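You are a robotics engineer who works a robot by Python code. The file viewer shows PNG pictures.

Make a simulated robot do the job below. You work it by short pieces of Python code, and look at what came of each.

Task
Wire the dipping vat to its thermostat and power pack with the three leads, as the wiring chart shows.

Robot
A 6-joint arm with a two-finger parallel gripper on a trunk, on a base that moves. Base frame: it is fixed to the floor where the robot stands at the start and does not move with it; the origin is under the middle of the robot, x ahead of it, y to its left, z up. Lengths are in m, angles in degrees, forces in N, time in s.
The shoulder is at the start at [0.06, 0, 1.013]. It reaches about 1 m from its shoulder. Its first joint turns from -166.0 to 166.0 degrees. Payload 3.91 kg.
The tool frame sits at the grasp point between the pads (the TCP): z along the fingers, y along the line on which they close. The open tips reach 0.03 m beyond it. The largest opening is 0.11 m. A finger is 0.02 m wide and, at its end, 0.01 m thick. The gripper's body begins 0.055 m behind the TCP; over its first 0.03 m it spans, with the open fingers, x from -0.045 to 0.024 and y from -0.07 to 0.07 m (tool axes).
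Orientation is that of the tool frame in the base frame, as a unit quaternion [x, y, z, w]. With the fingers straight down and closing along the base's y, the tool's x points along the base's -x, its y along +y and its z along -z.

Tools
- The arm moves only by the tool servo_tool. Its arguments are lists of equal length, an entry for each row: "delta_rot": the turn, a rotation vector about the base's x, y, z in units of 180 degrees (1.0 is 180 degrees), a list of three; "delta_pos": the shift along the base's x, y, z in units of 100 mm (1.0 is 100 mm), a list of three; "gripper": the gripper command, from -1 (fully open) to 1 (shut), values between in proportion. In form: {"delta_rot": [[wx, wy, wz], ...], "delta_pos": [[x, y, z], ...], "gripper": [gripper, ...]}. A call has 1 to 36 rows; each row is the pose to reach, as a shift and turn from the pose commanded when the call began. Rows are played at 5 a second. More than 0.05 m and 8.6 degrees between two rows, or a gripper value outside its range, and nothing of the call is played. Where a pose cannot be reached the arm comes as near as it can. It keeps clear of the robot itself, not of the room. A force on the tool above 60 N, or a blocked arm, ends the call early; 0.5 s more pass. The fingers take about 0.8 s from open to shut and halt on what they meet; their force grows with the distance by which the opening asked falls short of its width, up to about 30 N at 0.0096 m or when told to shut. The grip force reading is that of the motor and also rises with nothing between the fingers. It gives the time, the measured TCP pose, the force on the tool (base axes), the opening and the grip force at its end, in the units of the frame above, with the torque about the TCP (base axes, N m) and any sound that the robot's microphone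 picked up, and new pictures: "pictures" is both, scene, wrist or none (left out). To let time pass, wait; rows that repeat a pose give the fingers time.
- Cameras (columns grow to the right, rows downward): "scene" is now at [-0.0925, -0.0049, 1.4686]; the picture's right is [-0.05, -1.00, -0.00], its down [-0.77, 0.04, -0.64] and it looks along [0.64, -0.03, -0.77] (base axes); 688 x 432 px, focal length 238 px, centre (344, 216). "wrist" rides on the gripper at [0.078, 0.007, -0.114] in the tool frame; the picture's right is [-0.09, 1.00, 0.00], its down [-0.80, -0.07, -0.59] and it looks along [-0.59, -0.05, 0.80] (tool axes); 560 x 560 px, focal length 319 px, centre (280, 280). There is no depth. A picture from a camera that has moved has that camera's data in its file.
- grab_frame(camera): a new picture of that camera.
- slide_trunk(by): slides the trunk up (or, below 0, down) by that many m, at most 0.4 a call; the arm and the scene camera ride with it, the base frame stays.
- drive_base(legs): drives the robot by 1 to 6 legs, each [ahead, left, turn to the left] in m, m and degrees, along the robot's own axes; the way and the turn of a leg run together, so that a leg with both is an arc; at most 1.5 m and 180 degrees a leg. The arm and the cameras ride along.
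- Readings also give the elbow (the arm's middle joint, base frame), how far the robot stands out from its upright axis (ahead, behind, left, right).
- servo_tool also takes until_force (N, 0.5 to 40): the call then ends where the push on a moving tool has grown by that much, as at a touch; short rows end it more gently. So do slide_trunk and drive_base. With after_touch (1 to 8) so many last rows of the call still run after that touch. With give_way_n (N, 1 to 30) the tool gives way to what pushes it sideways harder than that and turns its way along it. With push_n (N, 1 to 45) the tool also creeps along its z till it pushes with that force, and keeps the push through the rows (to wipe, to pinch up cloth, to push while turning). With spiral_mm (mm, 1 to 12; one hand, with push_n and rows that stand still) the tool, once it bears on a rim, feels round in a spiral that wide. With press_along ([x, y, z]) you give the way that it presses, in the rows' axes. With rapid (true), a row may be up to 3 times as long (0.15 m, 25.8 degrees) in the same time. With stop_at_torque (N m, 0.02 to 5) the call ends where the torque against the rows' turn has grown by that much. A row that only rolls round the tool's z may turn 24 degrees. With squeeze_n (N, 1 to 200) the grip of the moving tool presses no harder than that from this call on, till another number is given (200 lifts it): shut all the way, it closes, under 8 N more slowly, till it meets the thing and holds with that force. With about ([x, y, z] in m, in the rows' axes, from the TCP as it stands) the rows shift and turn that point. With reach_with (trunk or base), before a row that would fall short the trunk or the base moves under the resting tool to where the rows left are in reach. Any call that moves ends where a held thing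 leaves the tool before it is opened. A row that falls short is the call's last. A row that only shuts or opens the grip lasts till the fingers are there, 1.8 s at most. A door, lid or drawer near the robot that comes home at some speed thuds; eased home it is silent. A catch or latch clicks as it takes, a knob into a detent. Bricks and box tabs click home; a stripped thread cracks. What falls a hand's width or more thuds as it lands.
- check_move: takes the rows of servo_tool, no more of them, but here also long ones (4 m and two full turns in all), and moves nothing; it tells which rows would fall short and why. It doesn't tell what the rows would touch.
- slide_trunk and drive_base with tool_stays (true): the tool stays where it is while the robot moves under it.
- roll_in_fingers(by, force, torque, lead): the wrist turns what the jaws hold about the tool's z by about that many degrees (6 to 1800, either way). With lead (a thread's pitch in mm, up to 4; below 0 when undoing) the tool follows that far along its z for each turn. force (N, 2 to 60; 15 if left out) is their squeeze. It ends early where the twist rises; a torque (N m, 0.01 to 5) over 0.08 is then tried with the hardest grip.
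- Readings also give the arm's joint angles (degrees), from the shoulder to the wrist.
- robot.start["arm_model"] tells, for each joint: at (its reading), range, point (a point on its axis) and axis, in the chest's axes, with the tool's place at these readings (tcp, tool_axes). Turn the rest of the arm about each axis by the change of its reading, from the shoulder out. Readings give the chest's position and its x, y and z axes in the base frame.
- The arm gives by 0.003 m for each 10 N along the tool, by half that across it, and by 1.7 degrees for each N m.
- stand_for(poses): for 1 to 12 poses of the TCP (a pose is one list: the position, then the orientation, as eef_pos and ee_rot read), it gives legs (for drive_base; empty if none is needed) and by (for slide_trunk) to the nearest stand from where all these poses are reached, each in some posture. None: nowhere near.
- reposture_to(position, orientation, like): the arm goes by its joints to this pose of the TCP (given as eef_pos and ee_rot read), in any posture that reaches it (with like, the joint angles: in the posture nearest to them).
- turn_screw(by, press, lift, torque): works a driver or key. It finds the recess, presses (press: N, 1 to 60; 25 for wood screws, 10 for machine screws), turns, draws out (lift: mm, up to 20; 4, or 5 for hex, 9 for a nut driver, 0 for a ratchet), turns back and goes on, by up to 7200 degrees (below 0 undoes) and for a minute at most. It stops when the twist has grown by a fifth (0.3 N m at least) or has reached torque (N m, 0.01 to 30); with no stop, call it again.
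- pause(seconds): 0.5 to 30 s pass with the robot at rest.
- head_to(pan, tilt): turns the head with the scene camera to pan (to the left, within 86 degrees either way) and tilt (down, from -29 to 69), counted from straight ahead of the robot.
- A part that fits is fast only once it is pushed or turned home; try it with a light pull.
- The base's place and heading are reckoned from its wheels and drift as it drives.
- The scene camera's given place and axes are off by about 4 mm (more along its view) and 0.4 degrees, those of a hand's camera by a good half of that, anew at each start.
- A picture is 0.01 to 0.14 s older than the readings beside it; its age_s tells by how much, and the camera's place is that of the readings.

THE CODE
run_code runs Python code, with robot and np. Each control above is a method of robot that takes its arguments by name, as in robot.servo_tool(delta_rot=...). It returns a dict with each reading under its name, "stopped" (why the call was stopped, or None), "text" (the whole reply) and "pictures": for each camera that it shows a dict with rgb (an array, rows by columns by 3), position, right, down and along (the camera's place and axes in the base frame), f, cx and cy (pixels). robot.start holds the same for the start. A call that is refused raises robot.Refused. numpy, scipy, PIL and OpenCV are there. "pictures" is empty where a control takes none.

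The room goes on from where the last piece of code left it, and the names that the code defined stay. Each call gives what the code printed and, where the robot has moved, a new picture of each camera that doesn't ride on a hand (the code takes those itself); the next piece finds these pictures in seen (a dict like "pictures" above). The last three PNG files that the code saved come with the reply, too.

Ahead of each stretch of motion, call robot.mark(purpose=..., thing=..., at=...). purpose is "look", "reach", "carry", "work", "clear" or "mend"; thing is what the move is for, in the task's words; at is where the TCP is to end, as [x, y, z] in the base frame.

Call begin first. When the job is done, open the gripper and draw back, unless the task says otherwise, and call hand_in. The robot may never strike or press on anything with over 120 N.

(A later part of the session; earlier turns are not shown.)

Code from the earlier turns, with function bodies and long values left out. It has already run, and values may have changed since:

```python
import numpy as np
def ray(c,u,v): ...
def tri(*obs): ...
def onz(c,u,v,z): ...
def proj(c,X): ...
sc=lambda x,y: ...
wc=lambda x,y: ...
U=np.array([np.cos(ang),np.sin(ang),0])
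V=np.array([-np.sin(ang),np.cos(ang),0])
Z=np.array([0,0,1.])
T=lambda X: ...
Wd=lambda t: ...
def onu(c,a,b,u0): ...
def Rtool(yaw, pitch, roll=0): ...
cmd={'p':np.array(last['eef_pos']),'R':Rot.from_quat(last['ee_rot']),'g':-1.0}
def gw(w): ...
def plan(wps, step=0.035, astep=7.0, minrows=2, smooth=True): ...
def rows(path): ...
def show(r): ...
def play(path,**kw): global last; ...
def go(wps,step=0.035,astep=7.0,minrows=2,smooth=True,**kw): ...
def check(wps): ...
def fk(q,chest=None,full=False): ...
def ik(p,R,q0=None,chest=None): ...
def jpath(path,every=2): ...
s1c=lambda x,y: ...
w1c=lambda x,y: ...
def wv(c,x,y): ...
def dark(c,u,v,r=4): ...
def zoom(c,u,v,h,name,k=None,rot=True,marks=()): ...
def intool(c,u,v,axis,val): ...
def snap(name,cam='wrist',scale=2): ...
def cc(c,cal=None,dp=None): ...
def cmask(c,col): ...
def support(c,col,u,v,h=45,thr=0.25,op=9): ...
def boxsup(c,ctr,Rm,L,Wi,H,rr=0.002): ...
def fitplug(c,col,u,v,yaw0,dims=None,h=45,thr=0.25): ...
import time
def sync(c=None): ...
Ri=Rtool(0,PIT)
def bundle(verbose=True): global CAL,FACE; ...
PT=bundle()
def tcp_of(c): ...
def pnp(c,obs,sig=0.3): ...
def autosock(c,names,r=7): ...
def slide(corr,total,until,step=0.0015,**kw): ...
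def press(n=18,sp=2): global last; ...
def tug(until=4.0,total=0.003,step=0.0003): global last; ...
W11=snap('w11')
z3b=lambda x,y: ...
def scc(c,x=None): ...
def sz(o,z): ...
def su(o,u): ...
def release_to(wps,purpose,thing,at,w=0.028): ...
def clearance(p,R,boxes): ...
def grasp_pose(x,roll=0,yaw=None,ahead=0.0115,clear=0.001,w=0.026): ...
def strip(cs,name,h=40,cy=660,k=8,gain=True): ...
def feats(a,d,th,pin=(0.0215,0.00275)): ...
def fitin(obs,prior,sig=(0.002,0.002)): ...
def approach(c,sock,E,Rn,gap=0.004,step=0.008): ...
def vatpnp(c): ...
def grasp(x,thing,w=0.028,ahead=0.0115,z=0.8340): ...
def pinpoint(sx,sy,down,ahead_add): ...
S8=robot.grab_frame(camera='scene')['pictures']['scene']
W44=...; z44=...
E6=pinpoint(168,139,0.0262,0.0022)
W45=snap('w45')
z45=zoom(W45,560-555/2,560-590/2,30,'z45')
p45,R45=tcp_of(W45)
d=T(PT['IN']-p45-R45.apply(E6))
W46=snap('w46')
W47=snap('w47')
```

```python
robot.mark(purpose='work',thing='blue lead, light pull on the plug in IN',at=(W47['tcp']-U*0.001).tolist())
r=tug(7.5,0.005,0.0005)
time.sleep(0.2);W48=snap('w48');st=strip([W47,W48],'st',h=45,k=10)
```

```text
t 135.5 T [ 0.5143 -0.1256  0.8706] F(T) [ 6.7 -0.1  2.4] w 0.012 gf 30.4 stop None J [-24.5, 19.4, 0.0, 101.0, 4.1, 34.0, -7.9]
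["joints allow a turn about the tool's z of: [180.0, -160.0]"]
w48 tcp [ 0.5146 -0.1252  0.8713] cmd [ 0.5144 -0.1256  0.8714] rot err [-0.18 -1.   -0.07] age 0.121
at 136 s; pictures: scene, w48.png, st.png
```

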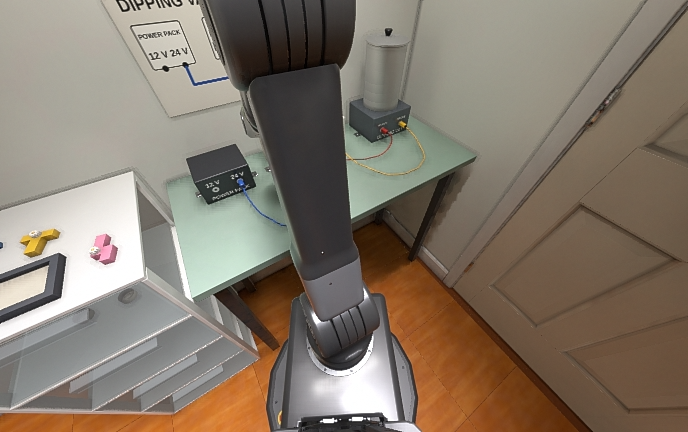

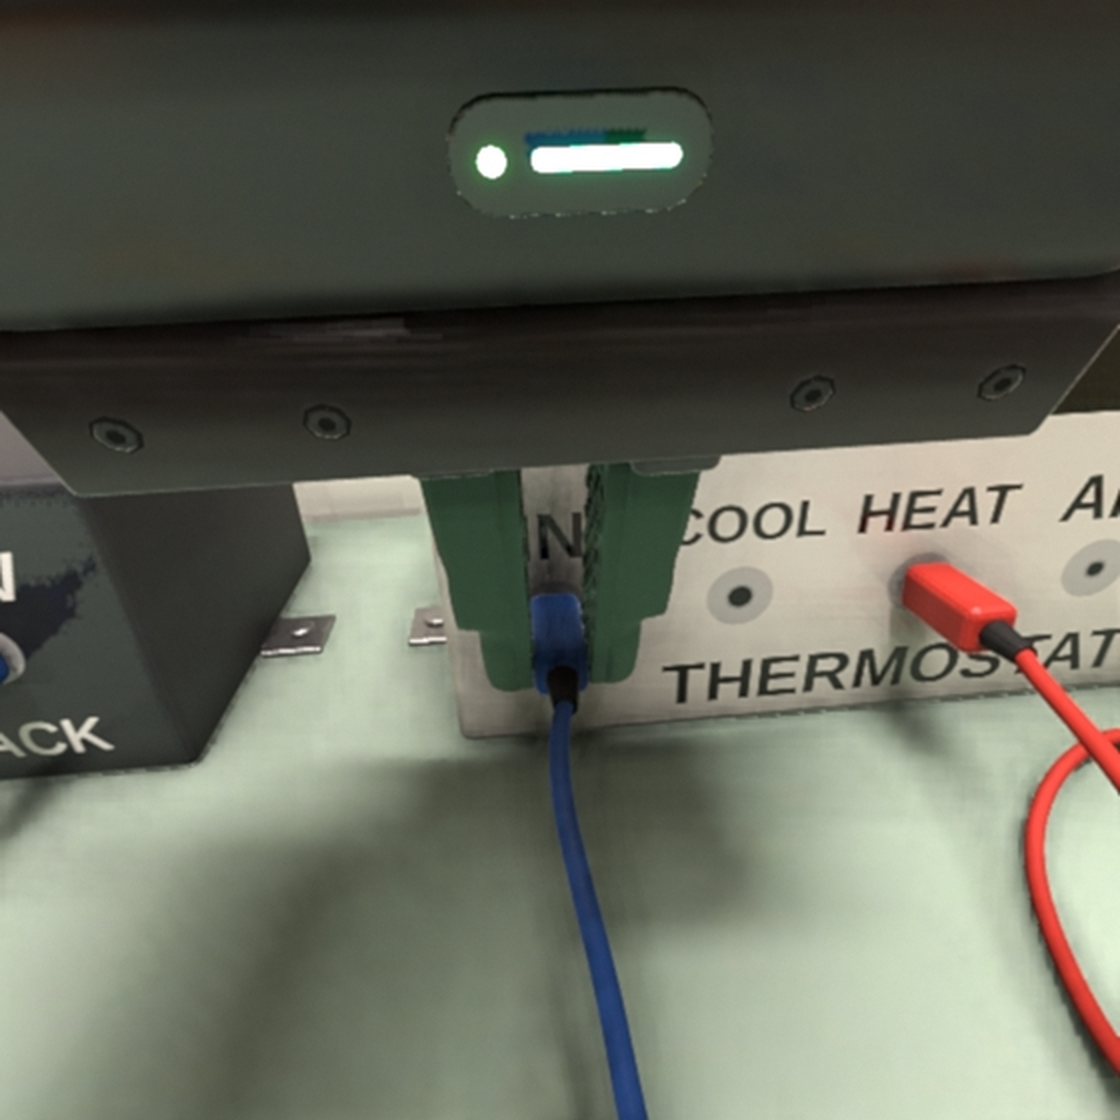

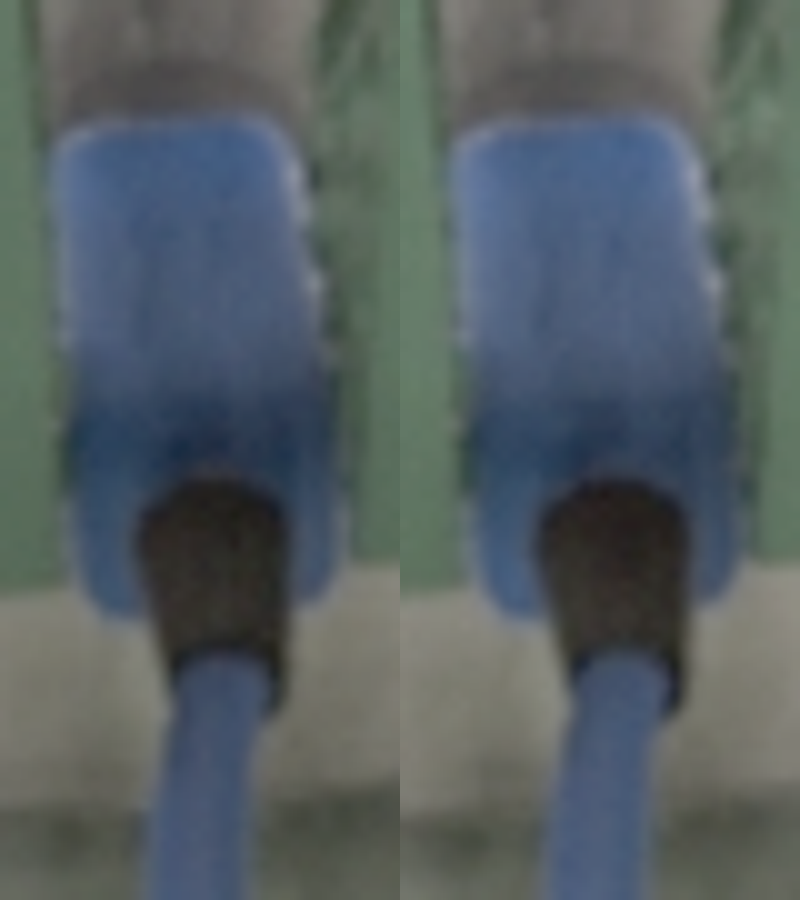

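```python
cmd.update(p=cmd['p']-U*0.005,R=Ri)
p=cmd['p']+U*0.0035
end=Wd([0.425,-0.15,0.975])
robot.mark(purpose='clear',thing='blue lead, plug in IN',at=end.tolist())
play([(p,Ri,1.0),(p,Ri,gw(0.028))])
path=plan([(p+Wd([-0.018,0,0.038]),Ri,gw(0.028)),(end,Rtool(0,30),-1)],step=0.03)
c=robot.check_move(**rows(path))['text'];print(c)
if c.startswith('every'):
    play(path);time.sleep(0.3);W49=snap('w49')
    S9=robot.grab_frame(camera='scene')['pictures']['scene']
    z9s=zoom(S9,390,140,45,'s9',rot=False)
```

```text
t 136.4 T [ 0.5138 -0.1263  0.8697] F(T) [-0.8 -0.8 -0.5] w 0.0277 gf 0.0 stop None J [-24.4, 19.8, 0.0, 100.6, 4.5, 34.6, -8.2]
["joints allow a turn about the tool's z of: [180.0, -160.0]"]
every row is in reach
t 138.3 T [ 0.424  -0.1499  0.9728] F(T) [-0.2 -0.7 -0.6] w 0.1099 gf 0.1 stop None J [-17.9, 0.3, 0.0, 103.1, 8.2, 47.5, -15.6]
["joints allow a turn about the tool's z of: [180.0, -150.0]"]
w49 tcp [ 0.4255 -0.1491  0.9742] cmd [ 0.425 -0.15   0.975] rot err [ 0.2   0.18 -0.01] age 0.111
at 138 s; pictures: scene, w49.png, s9.png
```

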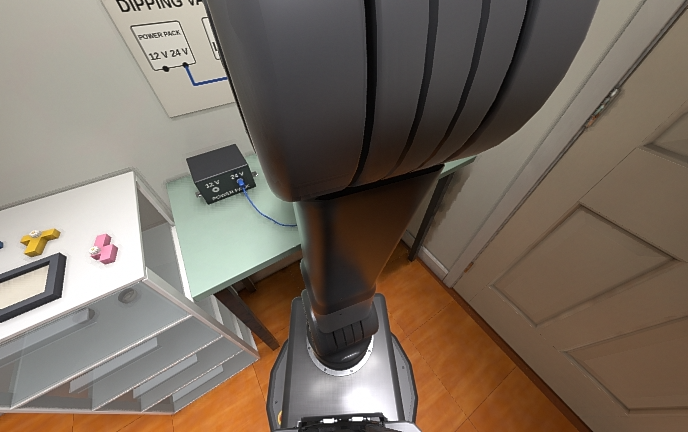

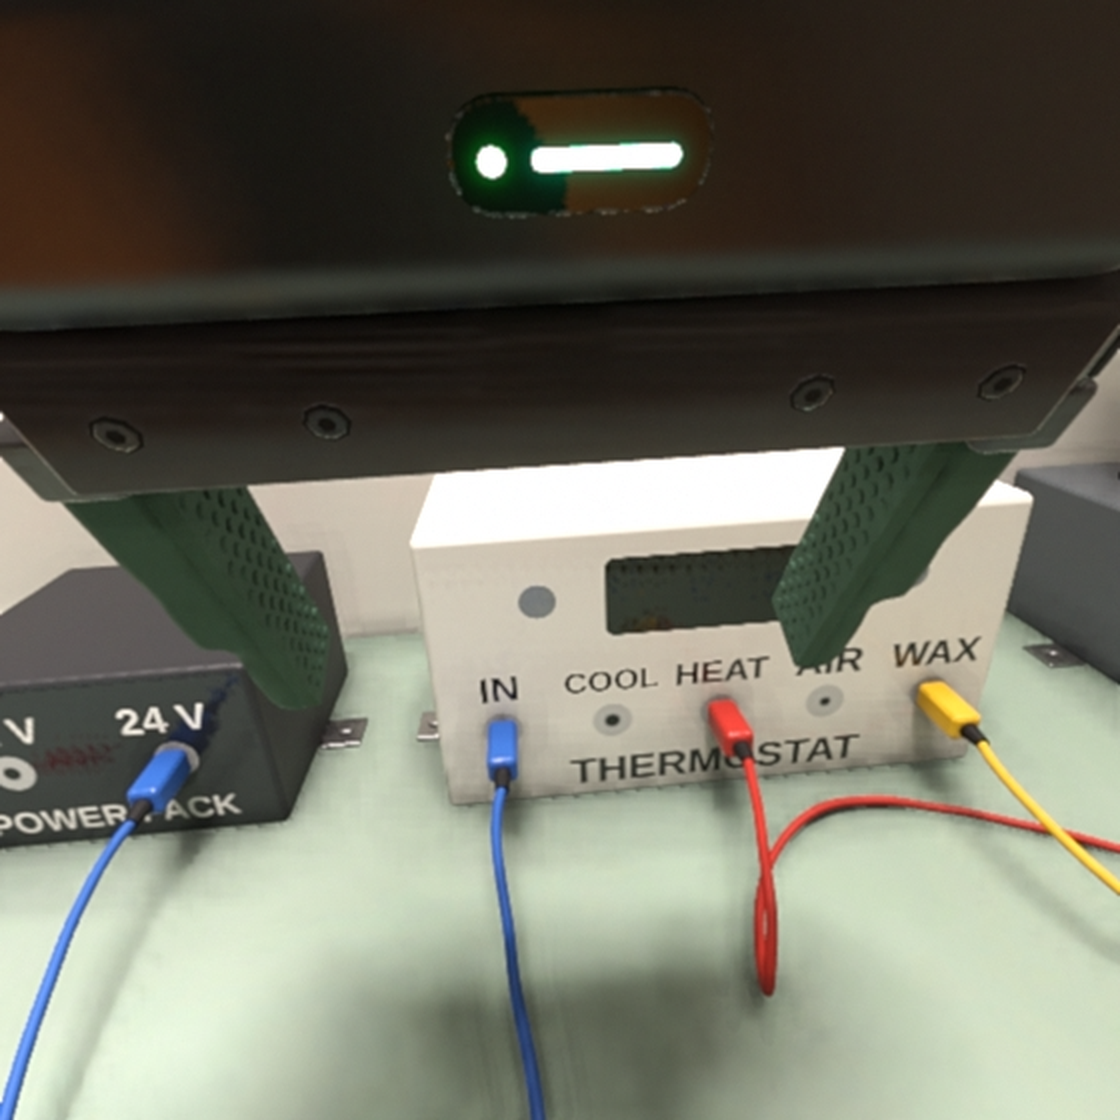

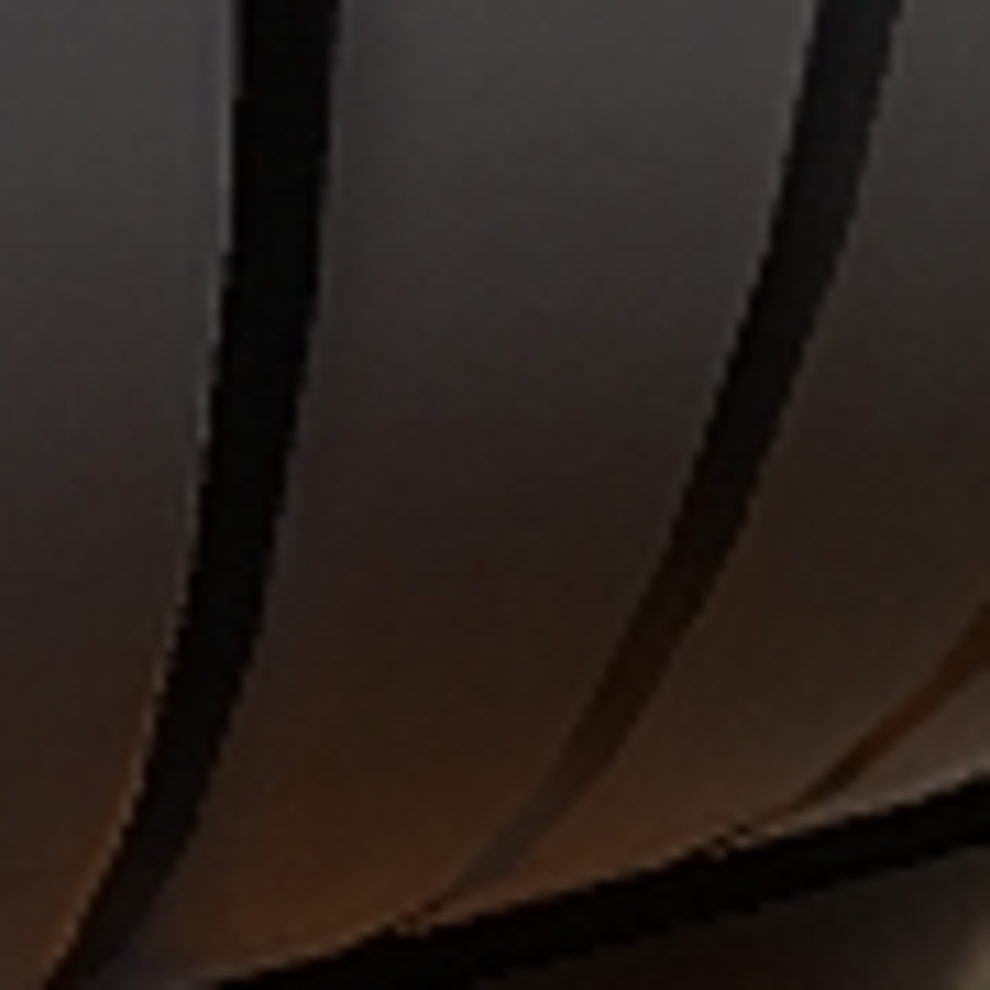

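```python
pnp(W49,autosock(W49,['COOL','AIR'],r=4))
mk=[]
for n in ('V24','IN','HEAT','WAX'):
    for s__ in (0.0012,0.0245):
        for b in (-0.005,0.005): mk.append(proj(cc(W49),PT[n]-U*s__+V*b+Z*0.0055))
a=zoom(W49,560-330/2,560-760/2,110,'f1',k=5,marks=mk);b=zoom(W49,560-840/2,560-720/2,80,'f2',k=6,marks=mk)
mk=[proj(scc(S8),PT[n]-U*s__) for n in ('HEATER','PROBE','WAX') for s__ in (0.0,0.0255)]
c=zoom(S8,372,135,42,'f3',rot=False,marks=mk)
```

```text
pnp [ 0.4262 -0.1487  0.9749] dp [0.7029 0.3876 0.6828] [-0.0175 -0.0798  0.0586] res [-0.   0.   0.   0.1]
at 138 s; pictures: f1.png, f2.png, f3.png
```

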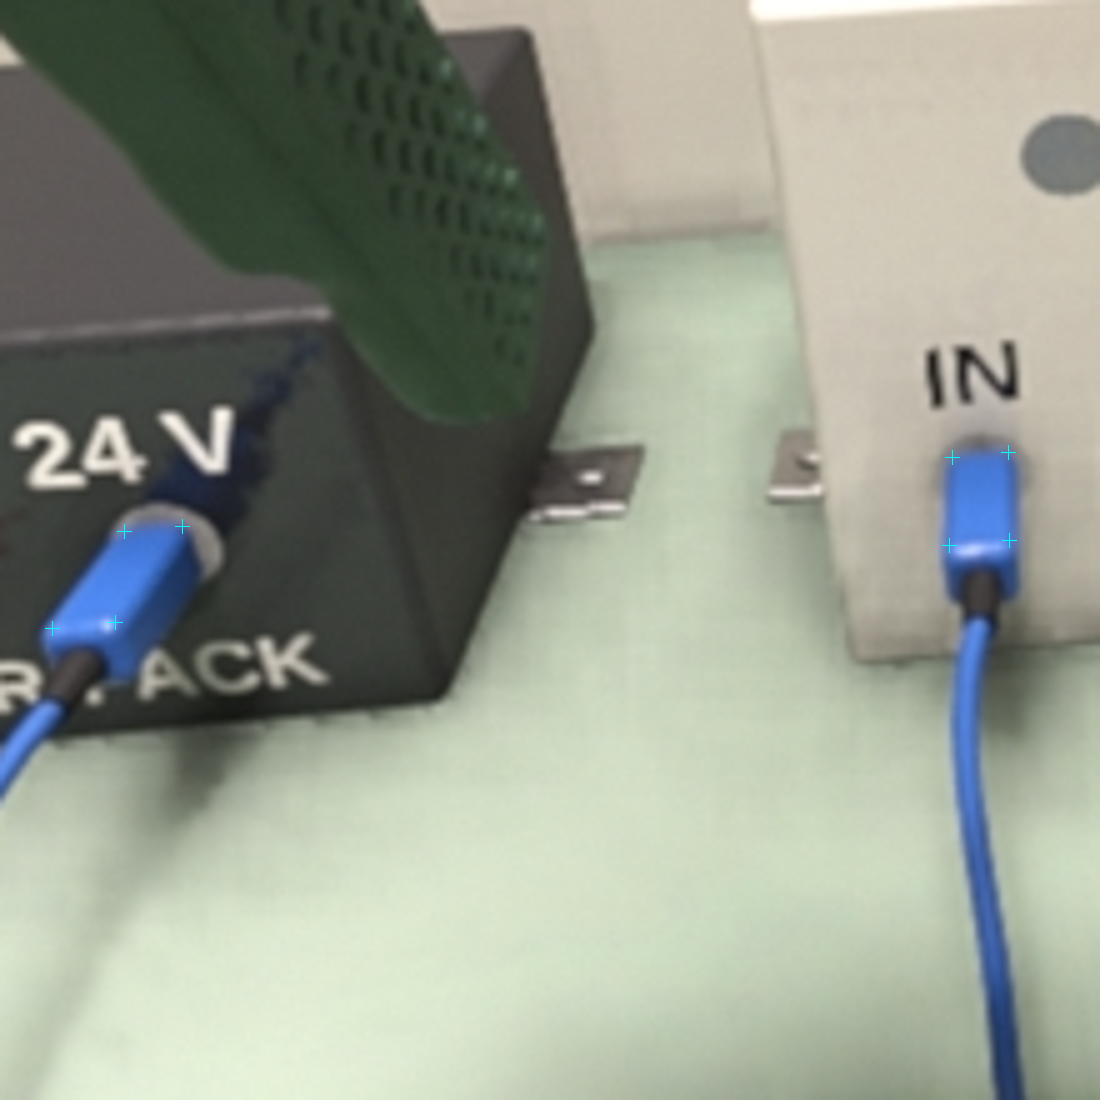

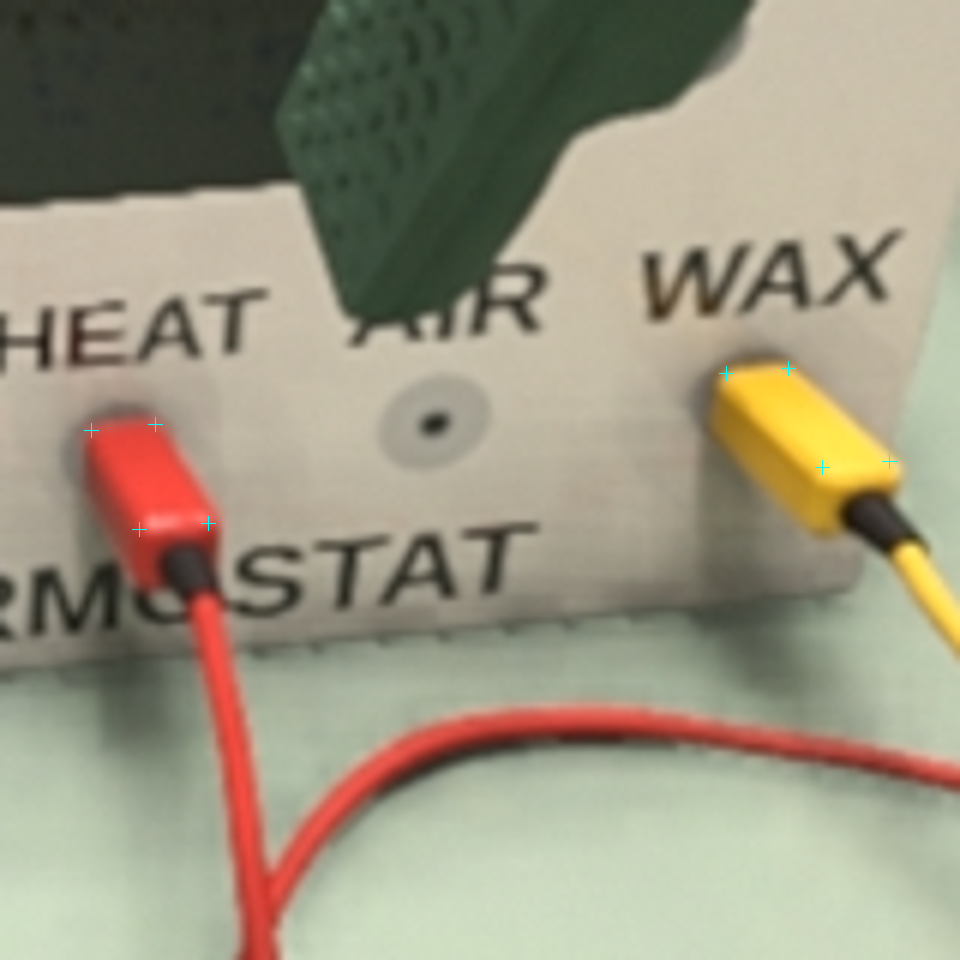

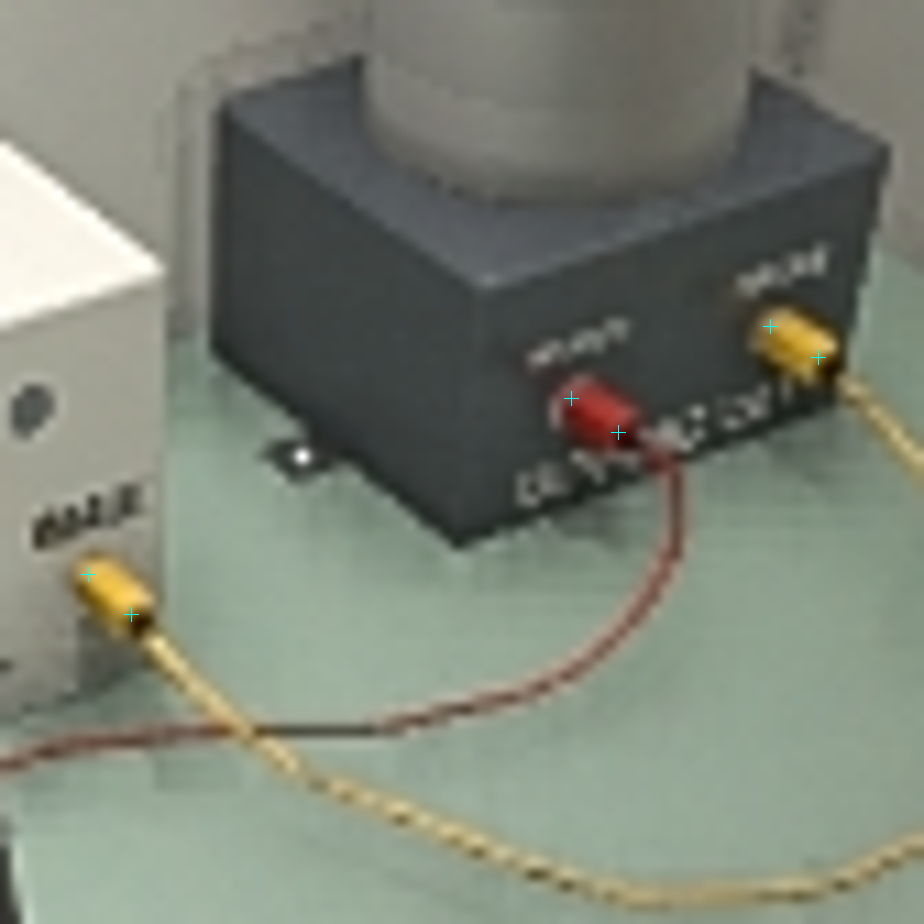

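Request:
hand_in()

```text
Handed in.
```

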